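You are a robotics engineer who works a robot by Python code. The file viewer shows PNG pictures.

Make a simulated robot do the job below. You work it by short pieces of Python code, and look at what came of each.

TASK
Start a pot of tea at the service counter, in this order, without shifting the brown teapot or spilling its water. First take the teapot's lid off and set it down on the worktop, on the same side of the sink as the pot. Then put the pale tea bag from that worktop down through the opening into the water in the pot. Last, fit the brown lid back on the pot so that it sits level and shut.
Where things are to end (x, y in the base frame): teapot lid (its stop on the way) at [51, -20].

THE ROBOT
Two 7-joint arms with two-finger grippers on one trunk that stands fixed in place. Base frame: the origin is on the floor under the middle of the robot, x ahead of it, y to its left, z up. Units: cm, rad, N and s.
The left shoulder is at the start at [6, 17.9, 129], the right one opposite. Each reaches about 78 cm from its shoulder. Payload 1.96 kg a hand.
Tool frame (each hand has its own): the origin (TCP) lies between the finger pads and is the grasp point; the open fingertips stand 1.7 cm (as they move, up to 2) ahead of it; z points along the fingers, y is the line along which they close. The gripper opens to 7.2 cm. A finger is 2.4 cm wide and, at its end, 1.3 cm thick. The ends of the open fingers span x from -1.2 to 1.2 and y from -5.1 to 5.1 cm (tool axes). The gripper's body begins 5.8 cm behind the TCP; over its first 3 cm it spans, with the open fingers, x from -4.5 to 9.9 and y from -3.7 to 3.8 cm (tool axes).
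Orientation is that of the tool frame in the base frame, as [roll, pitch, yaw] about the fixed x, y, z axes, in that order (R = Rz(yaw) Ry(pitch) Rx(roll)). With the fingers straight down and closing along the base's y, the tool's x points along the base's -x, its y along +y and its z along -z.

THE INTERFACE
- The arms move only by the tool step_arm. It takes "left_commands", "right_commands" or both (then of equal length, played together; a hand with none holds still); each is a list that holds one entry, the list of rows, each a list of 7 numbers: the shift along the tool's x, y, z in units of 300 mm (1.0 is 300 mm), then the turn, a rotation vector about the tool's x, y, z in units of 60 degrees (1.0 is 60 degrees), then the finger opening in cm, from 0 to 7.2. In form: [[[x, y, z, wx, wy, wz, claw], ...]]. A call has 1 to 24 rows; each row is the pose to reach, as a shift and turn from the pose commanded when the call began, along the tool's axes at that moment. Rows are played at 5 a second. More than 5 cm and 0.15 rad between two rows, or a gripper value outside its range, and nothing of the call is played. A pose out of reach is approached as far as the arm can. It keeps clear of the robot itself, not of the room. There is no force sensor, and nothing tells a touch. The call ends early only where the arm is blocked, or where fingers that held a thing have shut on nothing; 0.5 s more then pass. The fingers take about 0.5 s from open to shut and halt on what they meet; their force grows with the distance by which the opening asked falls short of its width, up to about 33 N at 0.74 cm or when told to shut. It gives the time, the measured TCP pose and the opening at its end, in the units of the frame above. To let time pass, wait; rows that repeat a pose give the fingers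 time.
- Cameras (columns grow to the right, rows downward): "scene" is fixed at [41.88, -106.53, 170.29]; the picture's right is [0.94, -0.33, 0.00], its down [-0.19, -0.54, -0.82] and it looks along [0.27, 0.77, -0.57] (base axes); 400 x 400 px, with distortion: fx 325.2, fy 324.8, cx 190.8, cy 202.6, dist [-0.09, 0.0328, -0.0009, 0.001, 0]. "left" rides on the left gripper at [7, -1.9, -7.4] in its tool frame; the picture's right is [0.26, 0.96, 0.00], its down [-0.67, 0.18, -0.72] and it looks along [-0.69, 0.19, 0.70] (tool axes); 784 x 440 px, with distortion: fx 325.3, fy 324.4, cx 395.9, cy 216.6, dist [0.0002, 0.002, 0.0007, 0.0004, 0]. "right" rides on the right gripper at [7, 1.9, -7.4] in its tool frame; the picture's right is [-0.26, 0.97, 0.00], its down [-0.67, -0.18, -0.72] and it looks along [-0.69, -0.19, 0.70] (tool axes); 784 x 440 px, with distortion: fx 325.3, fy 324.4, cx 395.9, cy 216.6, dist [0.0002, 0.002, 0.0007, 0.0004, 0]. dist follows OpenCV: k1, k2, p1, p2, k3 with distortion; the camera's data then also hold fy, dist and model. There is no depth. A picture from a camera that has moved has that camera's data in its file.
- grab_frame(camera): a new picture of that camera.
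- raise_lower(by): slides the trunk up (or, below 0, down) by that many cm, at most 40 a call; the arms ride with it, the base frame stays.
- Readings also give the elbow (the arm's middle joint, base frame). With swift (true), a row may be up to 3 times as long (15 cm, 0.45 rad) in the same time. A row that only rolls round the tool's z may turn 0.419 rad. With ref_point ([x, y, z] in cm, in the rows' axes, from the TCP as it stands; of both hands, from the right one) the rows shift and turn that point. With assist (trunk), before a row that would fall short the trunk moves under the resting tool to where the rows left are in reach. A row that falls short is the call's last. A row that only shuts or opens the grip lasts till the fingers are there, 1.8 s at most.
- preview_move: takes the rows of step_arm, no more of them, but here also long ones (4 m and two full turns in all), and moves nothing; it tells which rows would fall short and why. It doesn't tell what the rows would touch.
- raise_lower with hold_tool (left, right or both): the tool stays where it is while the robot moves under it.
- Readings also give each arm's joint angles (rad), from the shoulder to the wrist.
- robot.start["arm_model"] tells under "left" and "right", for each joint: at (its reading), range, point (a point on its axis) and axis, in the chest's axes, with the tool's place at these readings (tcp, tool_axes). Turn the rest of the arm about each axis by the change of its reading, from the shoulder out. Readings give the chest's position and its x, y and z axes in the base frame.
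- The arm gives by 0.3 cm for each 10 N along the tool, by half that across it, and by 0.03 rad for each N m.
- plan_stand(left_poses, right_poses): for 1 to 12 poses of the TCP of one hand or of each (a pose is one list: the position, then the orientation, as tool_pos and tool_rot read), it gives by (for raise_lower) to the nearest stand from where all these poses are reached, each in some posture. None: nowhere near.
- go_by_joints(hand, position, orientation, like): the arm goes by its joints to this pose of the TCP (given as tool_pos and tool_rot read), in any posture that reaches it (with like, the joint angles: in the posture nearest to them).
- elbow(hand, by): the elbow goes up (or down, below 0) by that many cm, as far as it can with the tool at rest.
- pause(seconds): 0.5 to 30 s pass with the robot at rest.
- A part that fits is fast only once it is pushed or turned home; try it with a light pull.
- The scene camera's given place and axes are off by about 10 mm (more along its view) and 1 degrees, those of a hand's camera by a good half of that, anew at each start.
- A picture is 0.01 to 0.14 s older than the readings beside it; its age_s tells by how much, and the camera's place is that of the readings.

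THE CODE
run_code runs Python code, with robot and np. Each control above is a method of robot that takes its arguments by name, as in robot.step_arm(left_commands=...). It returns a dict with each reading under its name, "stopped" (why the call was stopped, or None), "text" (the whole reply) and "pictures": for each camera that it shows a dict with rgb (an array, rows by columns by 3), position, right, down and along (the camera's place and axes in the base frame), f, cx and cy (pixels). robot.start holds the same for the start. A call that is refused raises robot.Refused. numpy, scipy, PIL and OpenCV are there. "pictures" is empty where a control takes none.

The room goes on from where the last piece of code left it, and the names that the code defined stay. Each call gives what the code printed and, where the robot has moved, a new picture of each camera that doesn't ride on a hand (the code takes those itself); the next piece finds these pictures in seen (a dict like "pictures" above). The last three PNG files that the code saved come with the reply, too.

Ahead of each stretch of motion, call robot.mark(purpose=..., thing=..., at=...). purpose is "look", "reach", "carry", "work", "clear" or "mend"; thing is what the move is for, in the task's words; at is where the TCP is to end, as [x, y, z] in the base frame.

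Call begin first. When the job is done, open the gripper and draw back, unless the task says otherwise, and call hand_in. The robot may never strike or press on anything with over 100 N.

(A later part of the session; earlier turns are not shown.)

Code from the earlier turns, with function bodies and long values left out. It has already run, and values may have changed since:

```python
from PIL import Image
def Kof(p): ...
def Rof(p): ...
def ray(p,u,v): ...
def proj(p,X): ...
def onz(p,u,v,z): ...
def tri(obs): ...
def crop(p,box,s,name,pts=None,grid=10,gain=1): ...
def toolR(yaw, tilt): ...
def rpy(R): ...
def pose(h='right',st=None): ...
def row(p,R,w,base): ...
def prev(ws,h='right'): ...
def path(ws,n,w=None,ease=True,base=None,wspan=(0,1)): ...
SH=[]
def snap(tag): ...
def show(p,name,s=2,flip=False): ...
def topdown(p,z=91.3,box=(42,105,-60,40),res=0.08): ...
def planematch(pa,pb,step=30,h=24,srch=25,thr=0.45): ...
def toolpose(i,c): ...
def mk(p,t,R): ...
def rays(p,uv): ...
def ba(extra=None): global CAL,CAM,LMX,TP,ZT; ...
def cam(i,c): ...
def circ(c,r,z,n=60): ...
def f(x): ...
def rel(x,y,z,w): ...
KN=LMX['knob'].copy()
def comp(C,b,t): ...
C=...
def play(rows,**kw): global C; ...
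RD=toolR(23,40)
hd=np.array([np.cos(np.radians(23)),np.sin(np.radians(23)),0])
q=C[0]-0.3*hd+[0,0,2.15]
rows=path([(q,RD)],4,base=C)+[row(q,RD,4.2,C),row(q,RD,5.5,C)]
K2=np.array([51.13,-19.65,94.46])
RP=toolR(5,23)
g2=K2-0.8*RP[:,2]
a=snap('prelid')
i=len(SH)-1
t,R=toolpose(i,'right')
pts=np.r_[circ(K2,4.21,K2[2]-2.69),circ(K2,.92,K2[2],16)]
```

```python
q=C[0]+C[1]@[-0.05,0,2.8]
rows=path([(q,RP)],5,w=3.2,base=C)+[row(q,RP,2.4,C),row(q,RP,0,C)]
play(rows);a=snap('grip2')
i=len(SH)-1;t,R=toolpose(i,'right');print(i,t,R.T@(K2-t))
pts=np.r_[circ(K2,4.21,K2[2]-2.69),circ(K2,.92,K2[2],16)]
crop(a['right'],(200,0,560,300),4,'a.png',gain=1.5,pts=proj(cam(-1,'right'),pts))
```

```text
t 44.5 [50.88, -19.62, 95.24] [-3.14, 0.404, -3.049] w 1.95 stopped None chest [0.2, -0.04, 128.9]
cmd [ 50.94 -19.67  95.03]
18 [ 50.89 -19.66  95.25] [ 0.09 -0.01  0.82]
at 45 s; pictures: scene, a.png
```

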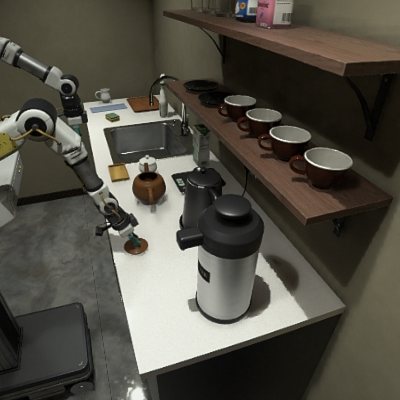

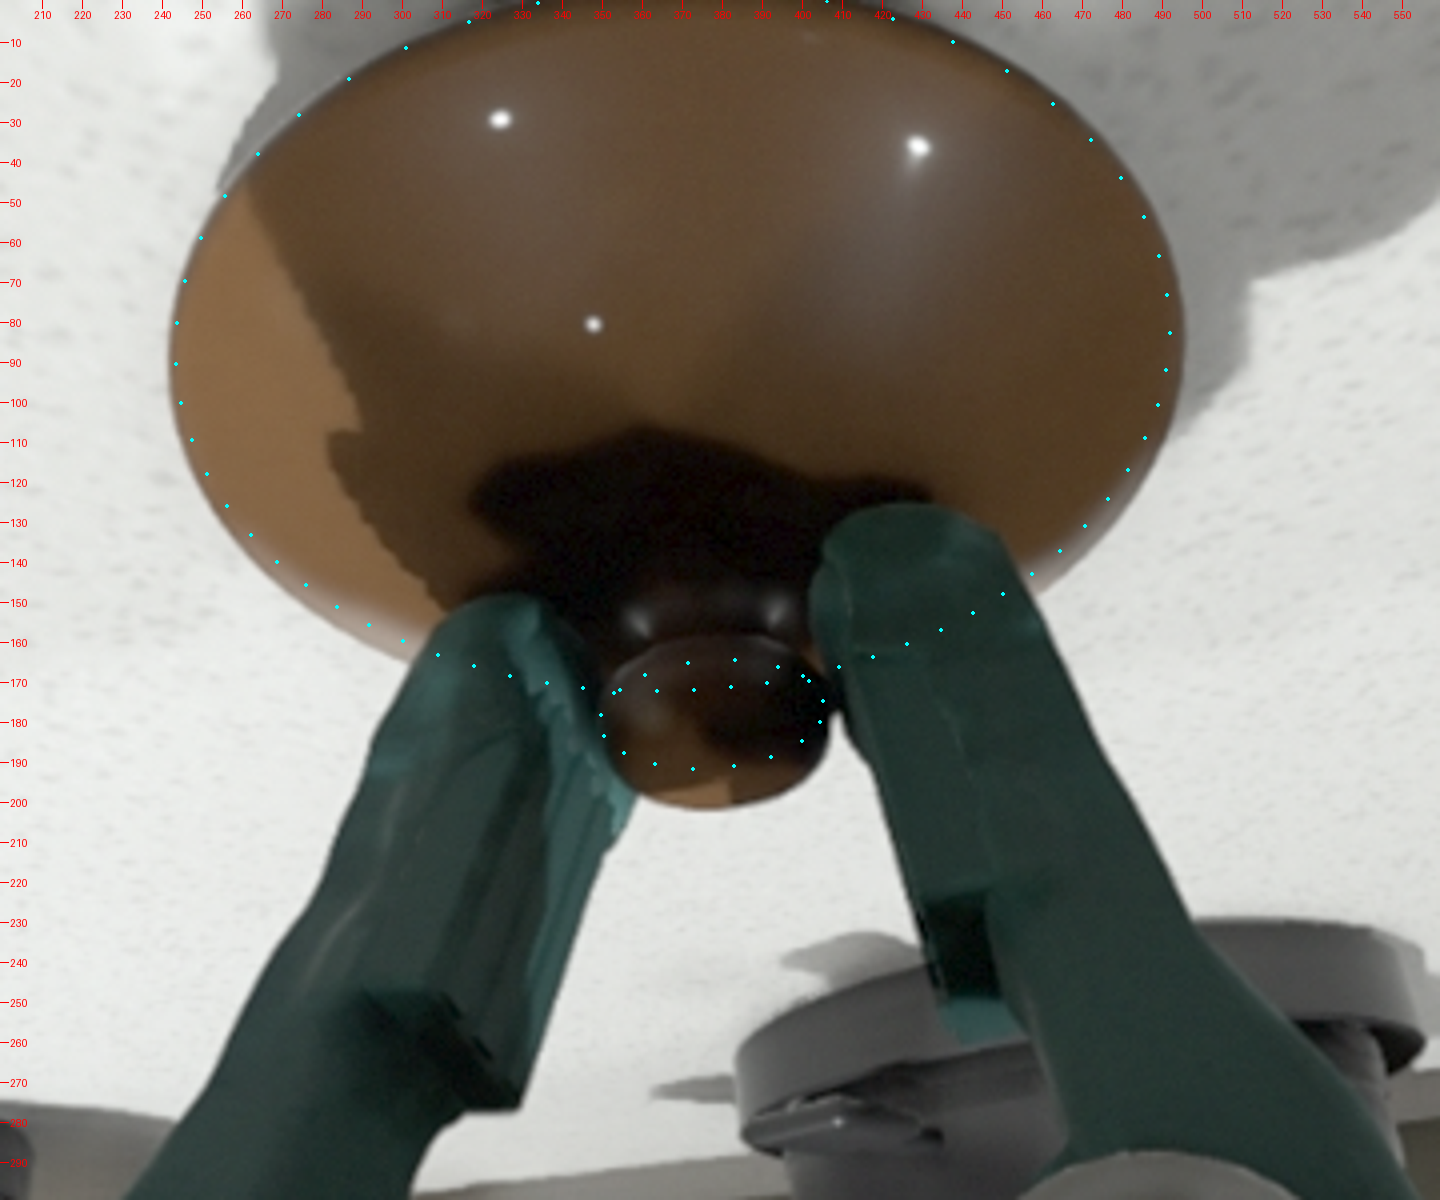

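```python
kt2=R.T@(K2-t)
RF=toolR(20,23);seat=KN-RF@kt2;print(seat)
robot.mark(purpose='carry',thing='teapot lid',at=[float(v) for v in seat])
play(path([(C[0]+[0,0.2,4],RP),([53.5,-13,106],toolR(9,23)),([58,-2,110],toolR(15,23)),(seat+[-.3,-.6,3.6],RF),(seat+[0,0,1.7],RF)],18,base=C));a=snap('overpot2')
i=len(SH)-1;t,R=toolpose(i,'right');k=t+R@kt2;print(i,t,k,k-KN)
pts=np.r_[circ(k,4.25,k[2]-2.69),circ(KN,4.25,102.5)]
crop(a['right'],(180,0,620,300),3,'a.png',gain=1.5,pts=proj(cam(-1,'right'),np.r_[pts,[LMX['spout'],LMX['red']]]))
crop(a['left'],(250,170,370,290),8,'b.png',gain=1.4,pts=proj(cam(-1,'left'),pts))
crop(a['scene'],(110,140,190,210),12,'c.png',gain=1.3)
```

```text
[ 62.26   8.23 106.26]
t 49.2 [61.95, 8.22, 108.14] [-3.141, 0.402, -2.791] w 1.95 stopped None chest [0.2, 0.09, 128.94]
cmd [ 62.26   8.23 107.96]
19 [ 61.99   8.26 108.12] [ 62.21   8.33 107.34] [-0.27  0.03  1.87]
at 49 s; pictures: scene, a.png, b.png, c.png
```

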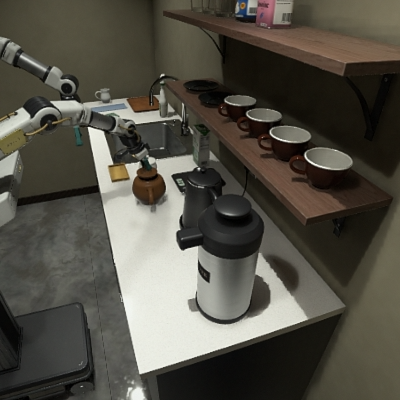

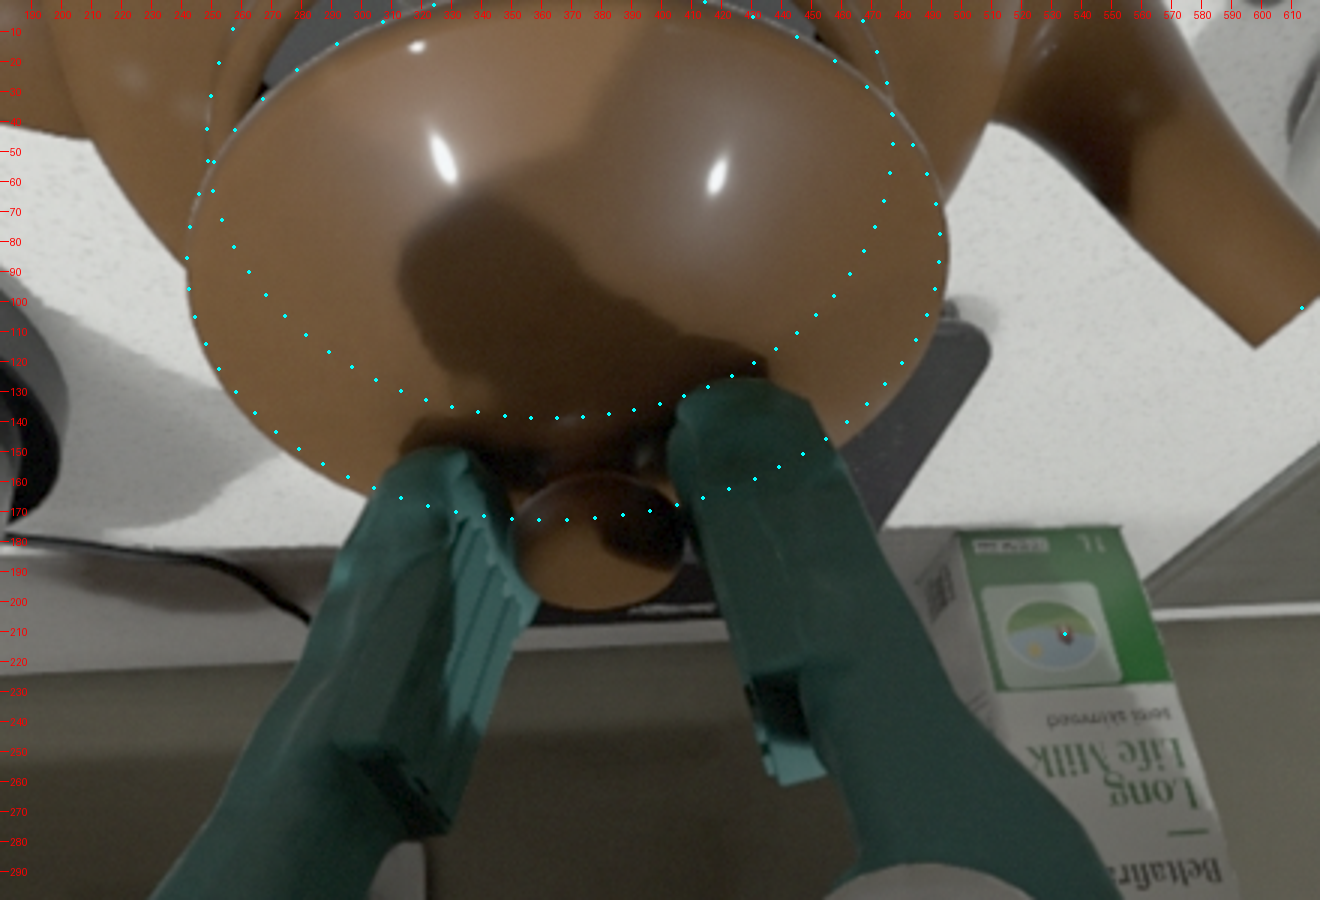

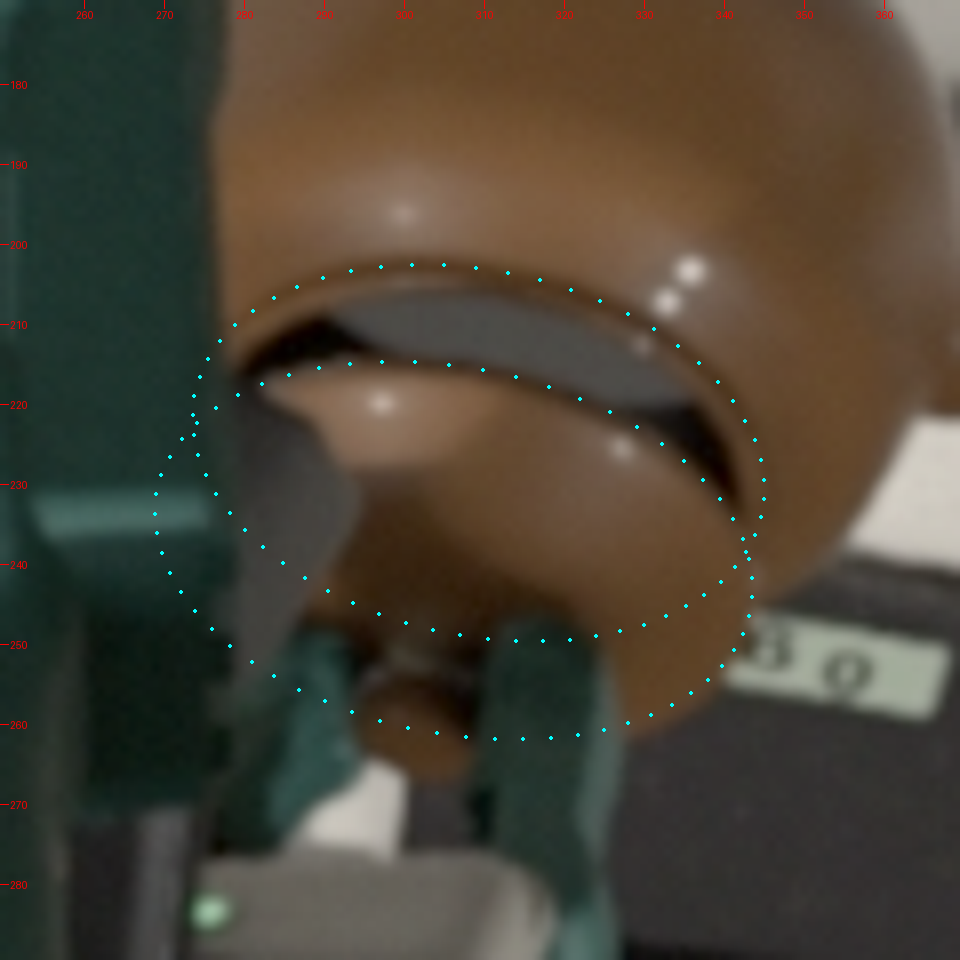

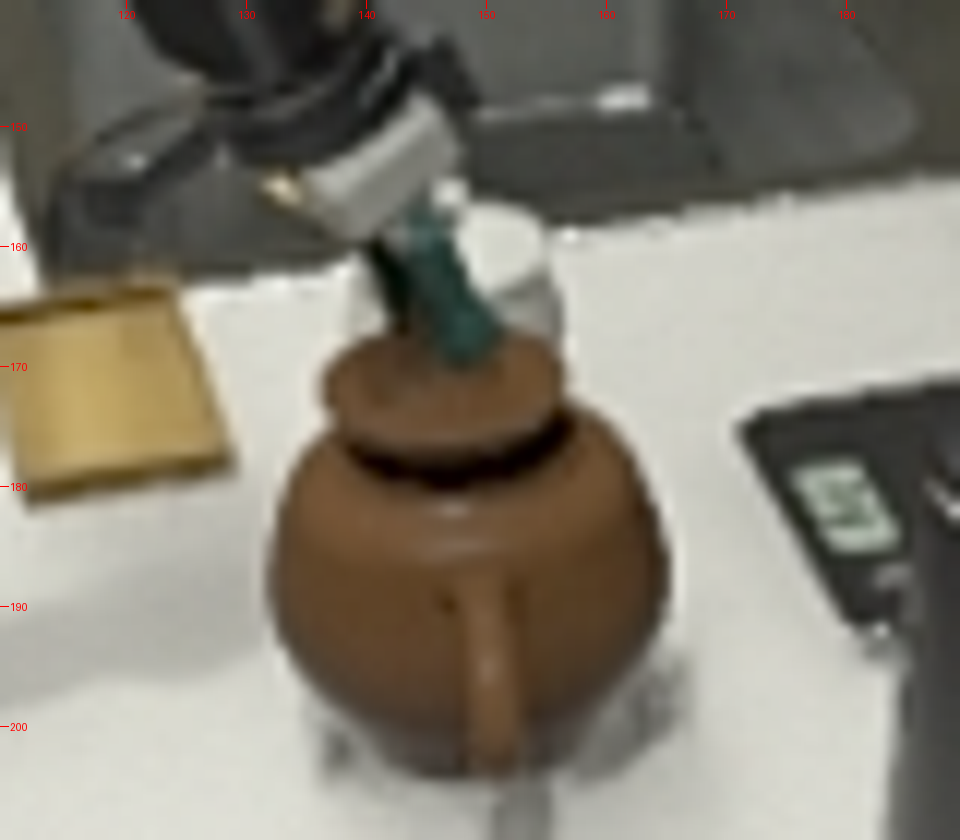

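```python
q=C[0]+[0.24,0.02,-1.95]
play(path([(C[0]+[0.24,0.02,-0.7],RF),(q,RF)],7,base=C));a=snap('seated')
i=len(SH)-1;t,R=toolpose(i,'right');k=t+R@kt2;print(i,t,k,k-KN)
pts=np.r_[circ(KN,4.25,KN[2]-2.69),circ(KN,.92,KN[2],16)]
crop(a['right'],(180,0,660,300),3,'a.png',gain=1.5,pts=proj(cam(-1,'right'),np.r_[pts,[LMX['spout'],LMX['red']]]))
crop(a['left'],(250,170,370,290),8,'b.png',gain=1.4,pts=proj(cam(-1,'left'),pts))
crop(a['scene'],(110,140,190,210),12,'c.png',gain=1.3)
```

```text
t 50.9 [62.33, 8.21, 106.22] [-3.139, 0.402, -2.791] w 1.95 stopped None chest [0.17, 0.09, 128.95]
cmd [ 62.5    8.25 106.01]
20 [ 62.37   8.27 106.21] [ 62.6    8.34 105.42] [ 0.12  0.04 -0.05]
at 51 s; pictures: scene, a.png, b.png, c.png
```

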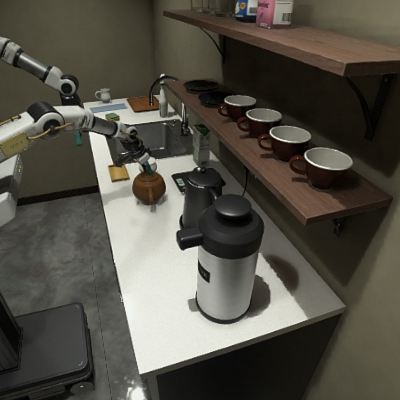

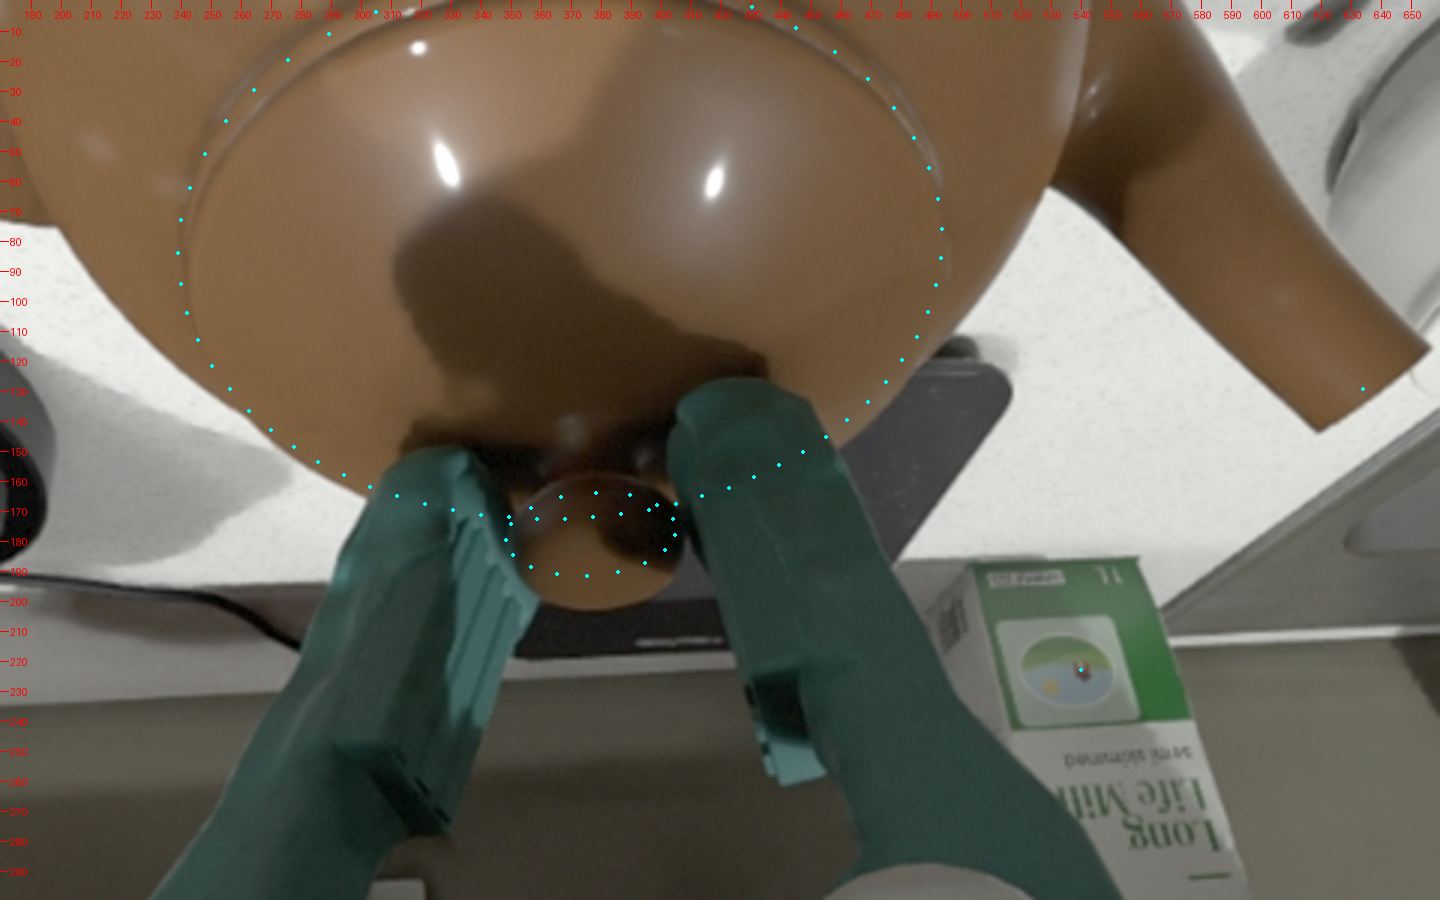

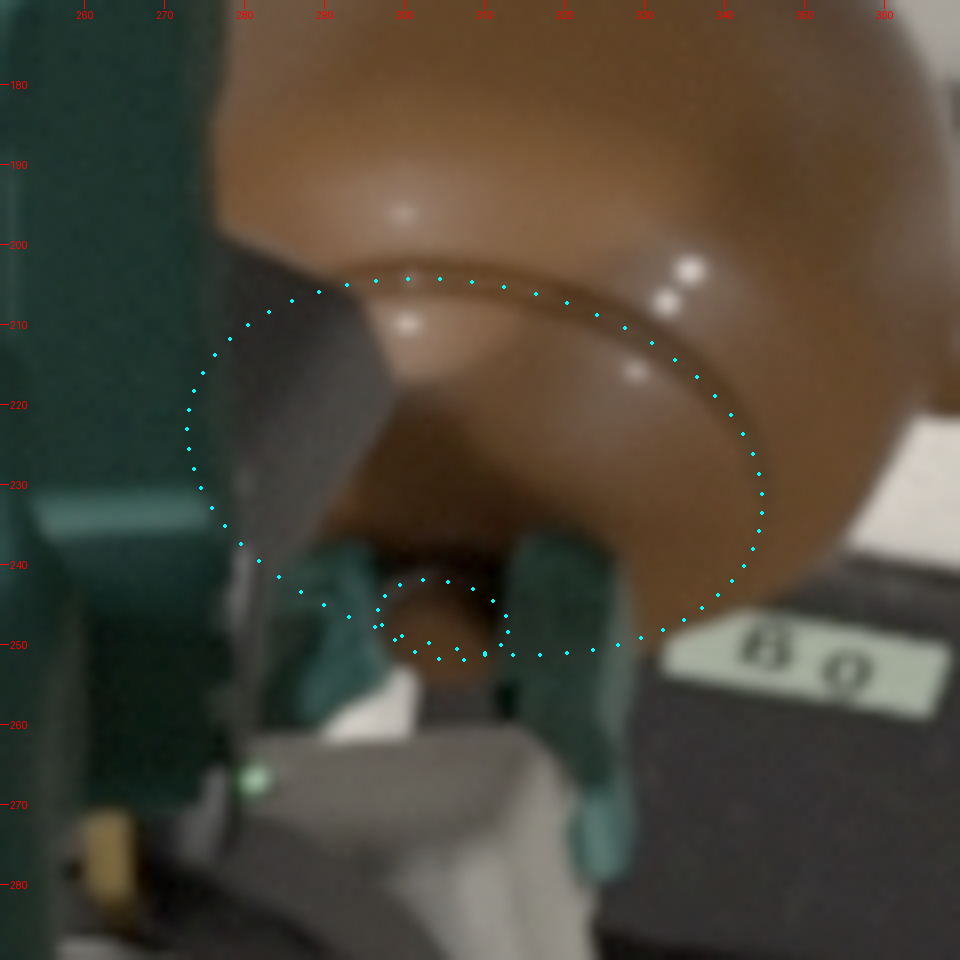

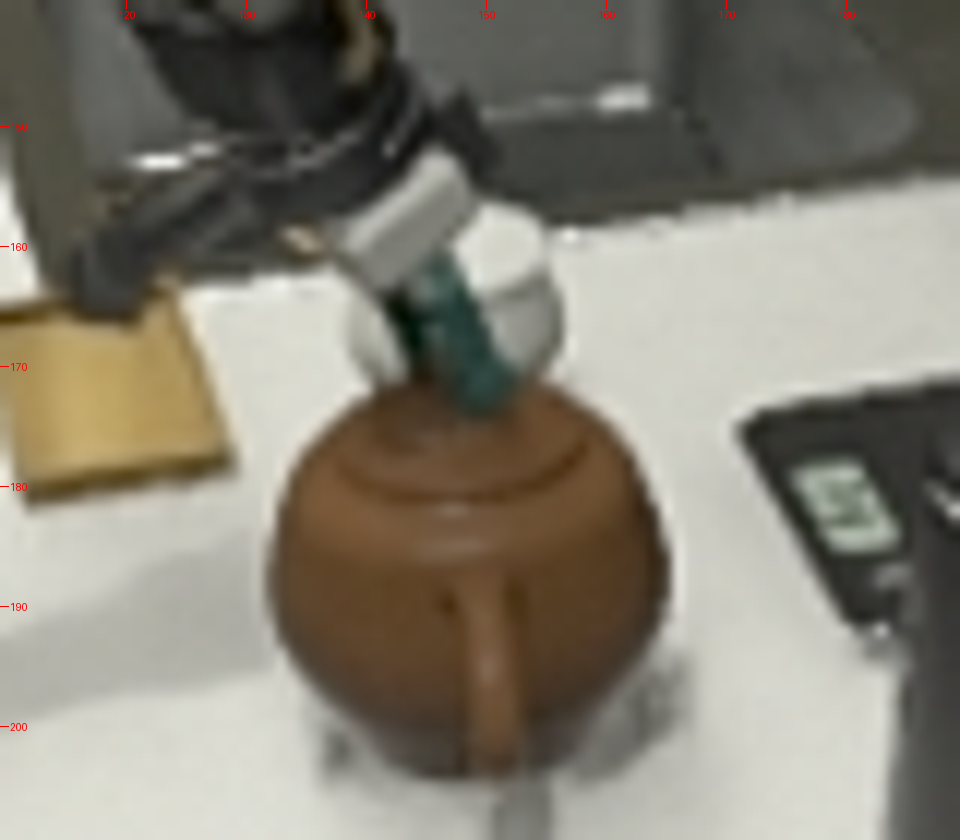

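```python
robot.mark(purpose='clear',thing='teapot lid',at=[50,2,117])
first=[rel(0,0,0,2.6),rel(0,0,0,3.6)];W=3.6
play(first+path([(C[0]-4*RF[:,2],RF),([50,2,117],toolR(16,16))],11,w=7.2,base=C));a=snap('end')
i=len(SH)-1
pts=np.r_[circ(KN,4.25,KN[2]-2.69,30),[KN,LMX['spout']]]
u,v=proj(cam(-1,'right'),KN)[0];u=int(u);print(u,v)
crop(a['right'],(u-150,0,u+150,200),5,'a.png',gain=1.3,pts=proj(cam(-1,'right'),pts))
def side(c,box,s,name):
    A=np.hstack([SH[j][c]['rgb'][box[1]:box[3],box[0]:box[2]] for j in (0,i)])
    Image.fromarray(A).resize((A.shape[1]*s,A.shape[0]*s),Image.BICUBIC).save(name)
side('left',(265,125,420,275),5,'b.png');side('scene',(115,145,185,215),10,'c.png')
```

```text
t 55.0 [49.78, 2.21, 117.12] [-3.14, 0.282, -2.861] w 7.21 stopped None chest [0.19, 0.06, 128.89]
cmd [ 50.   2. 117.]
448 156.53924268391444
at 55 s; pictures: scene, a.png, b.png, c.png
```

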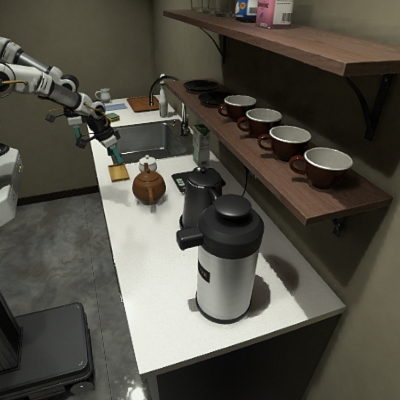

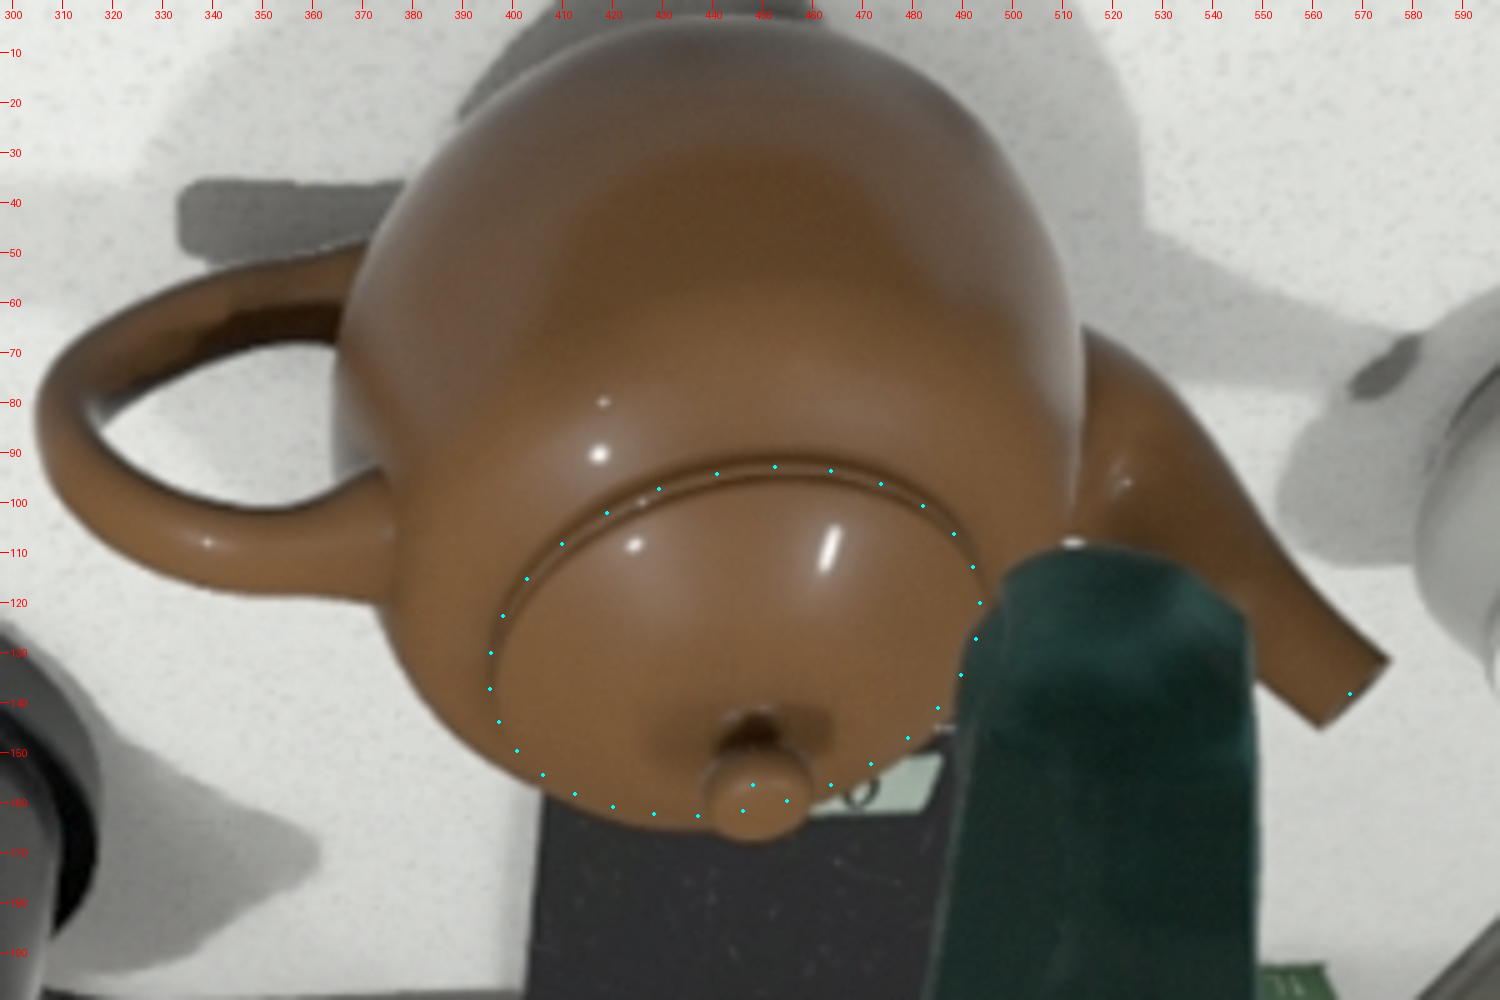

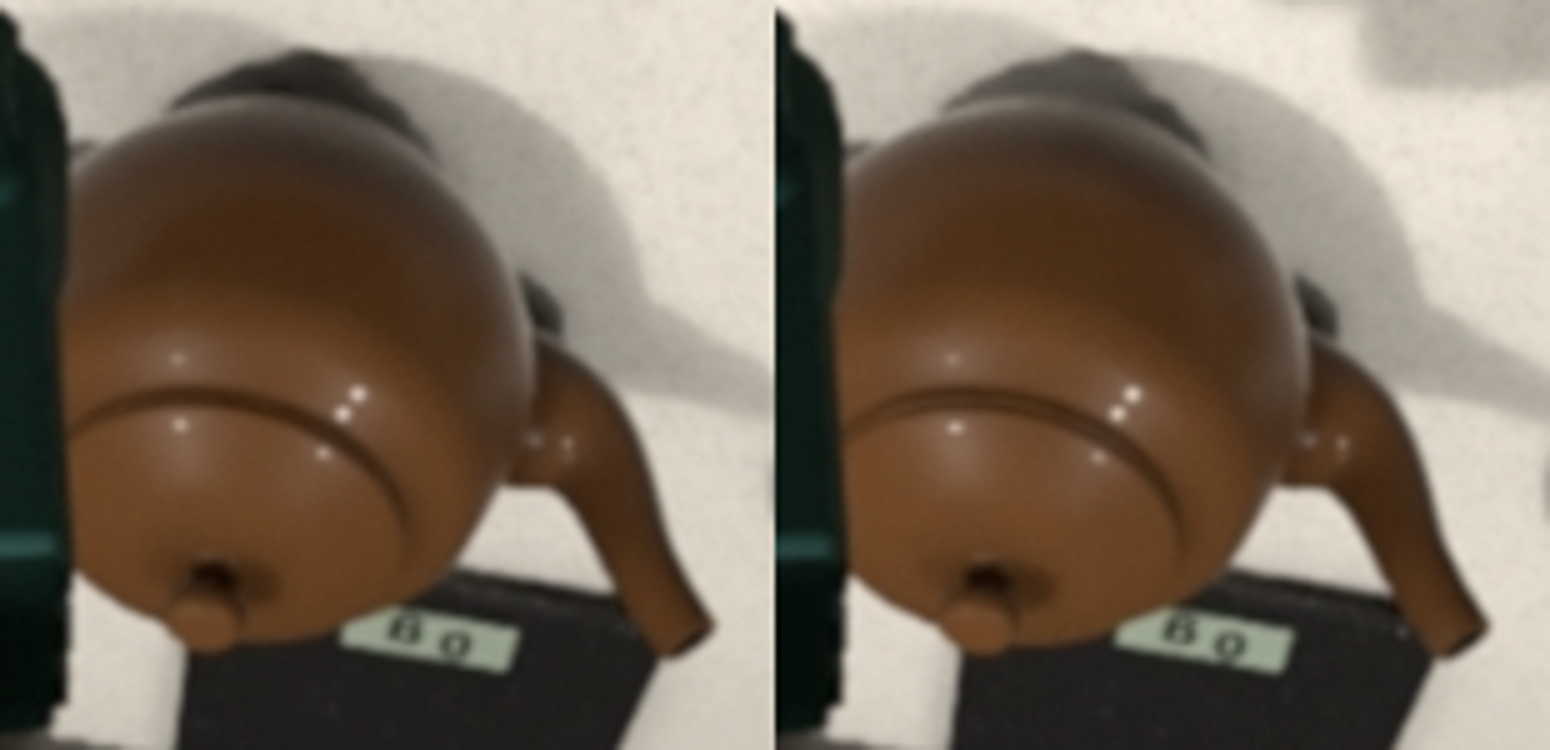

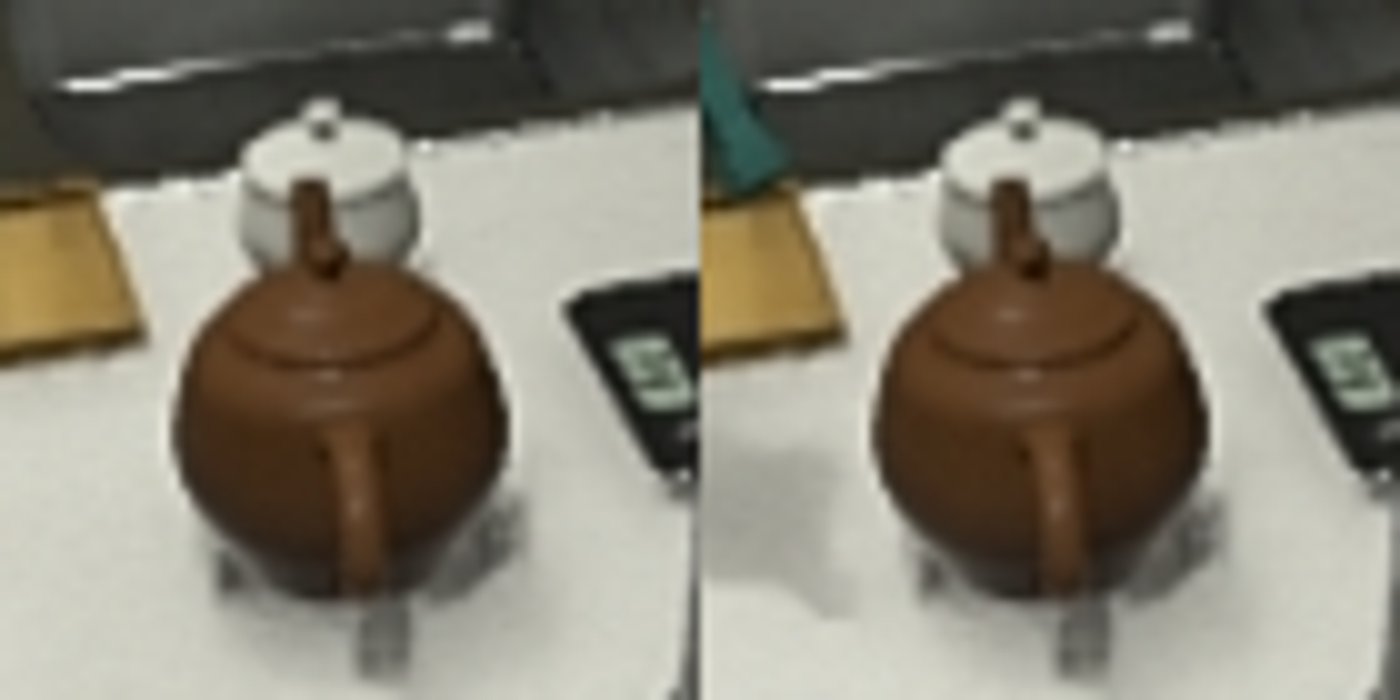

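Request:
hand_in()

```text
Handed in.
```

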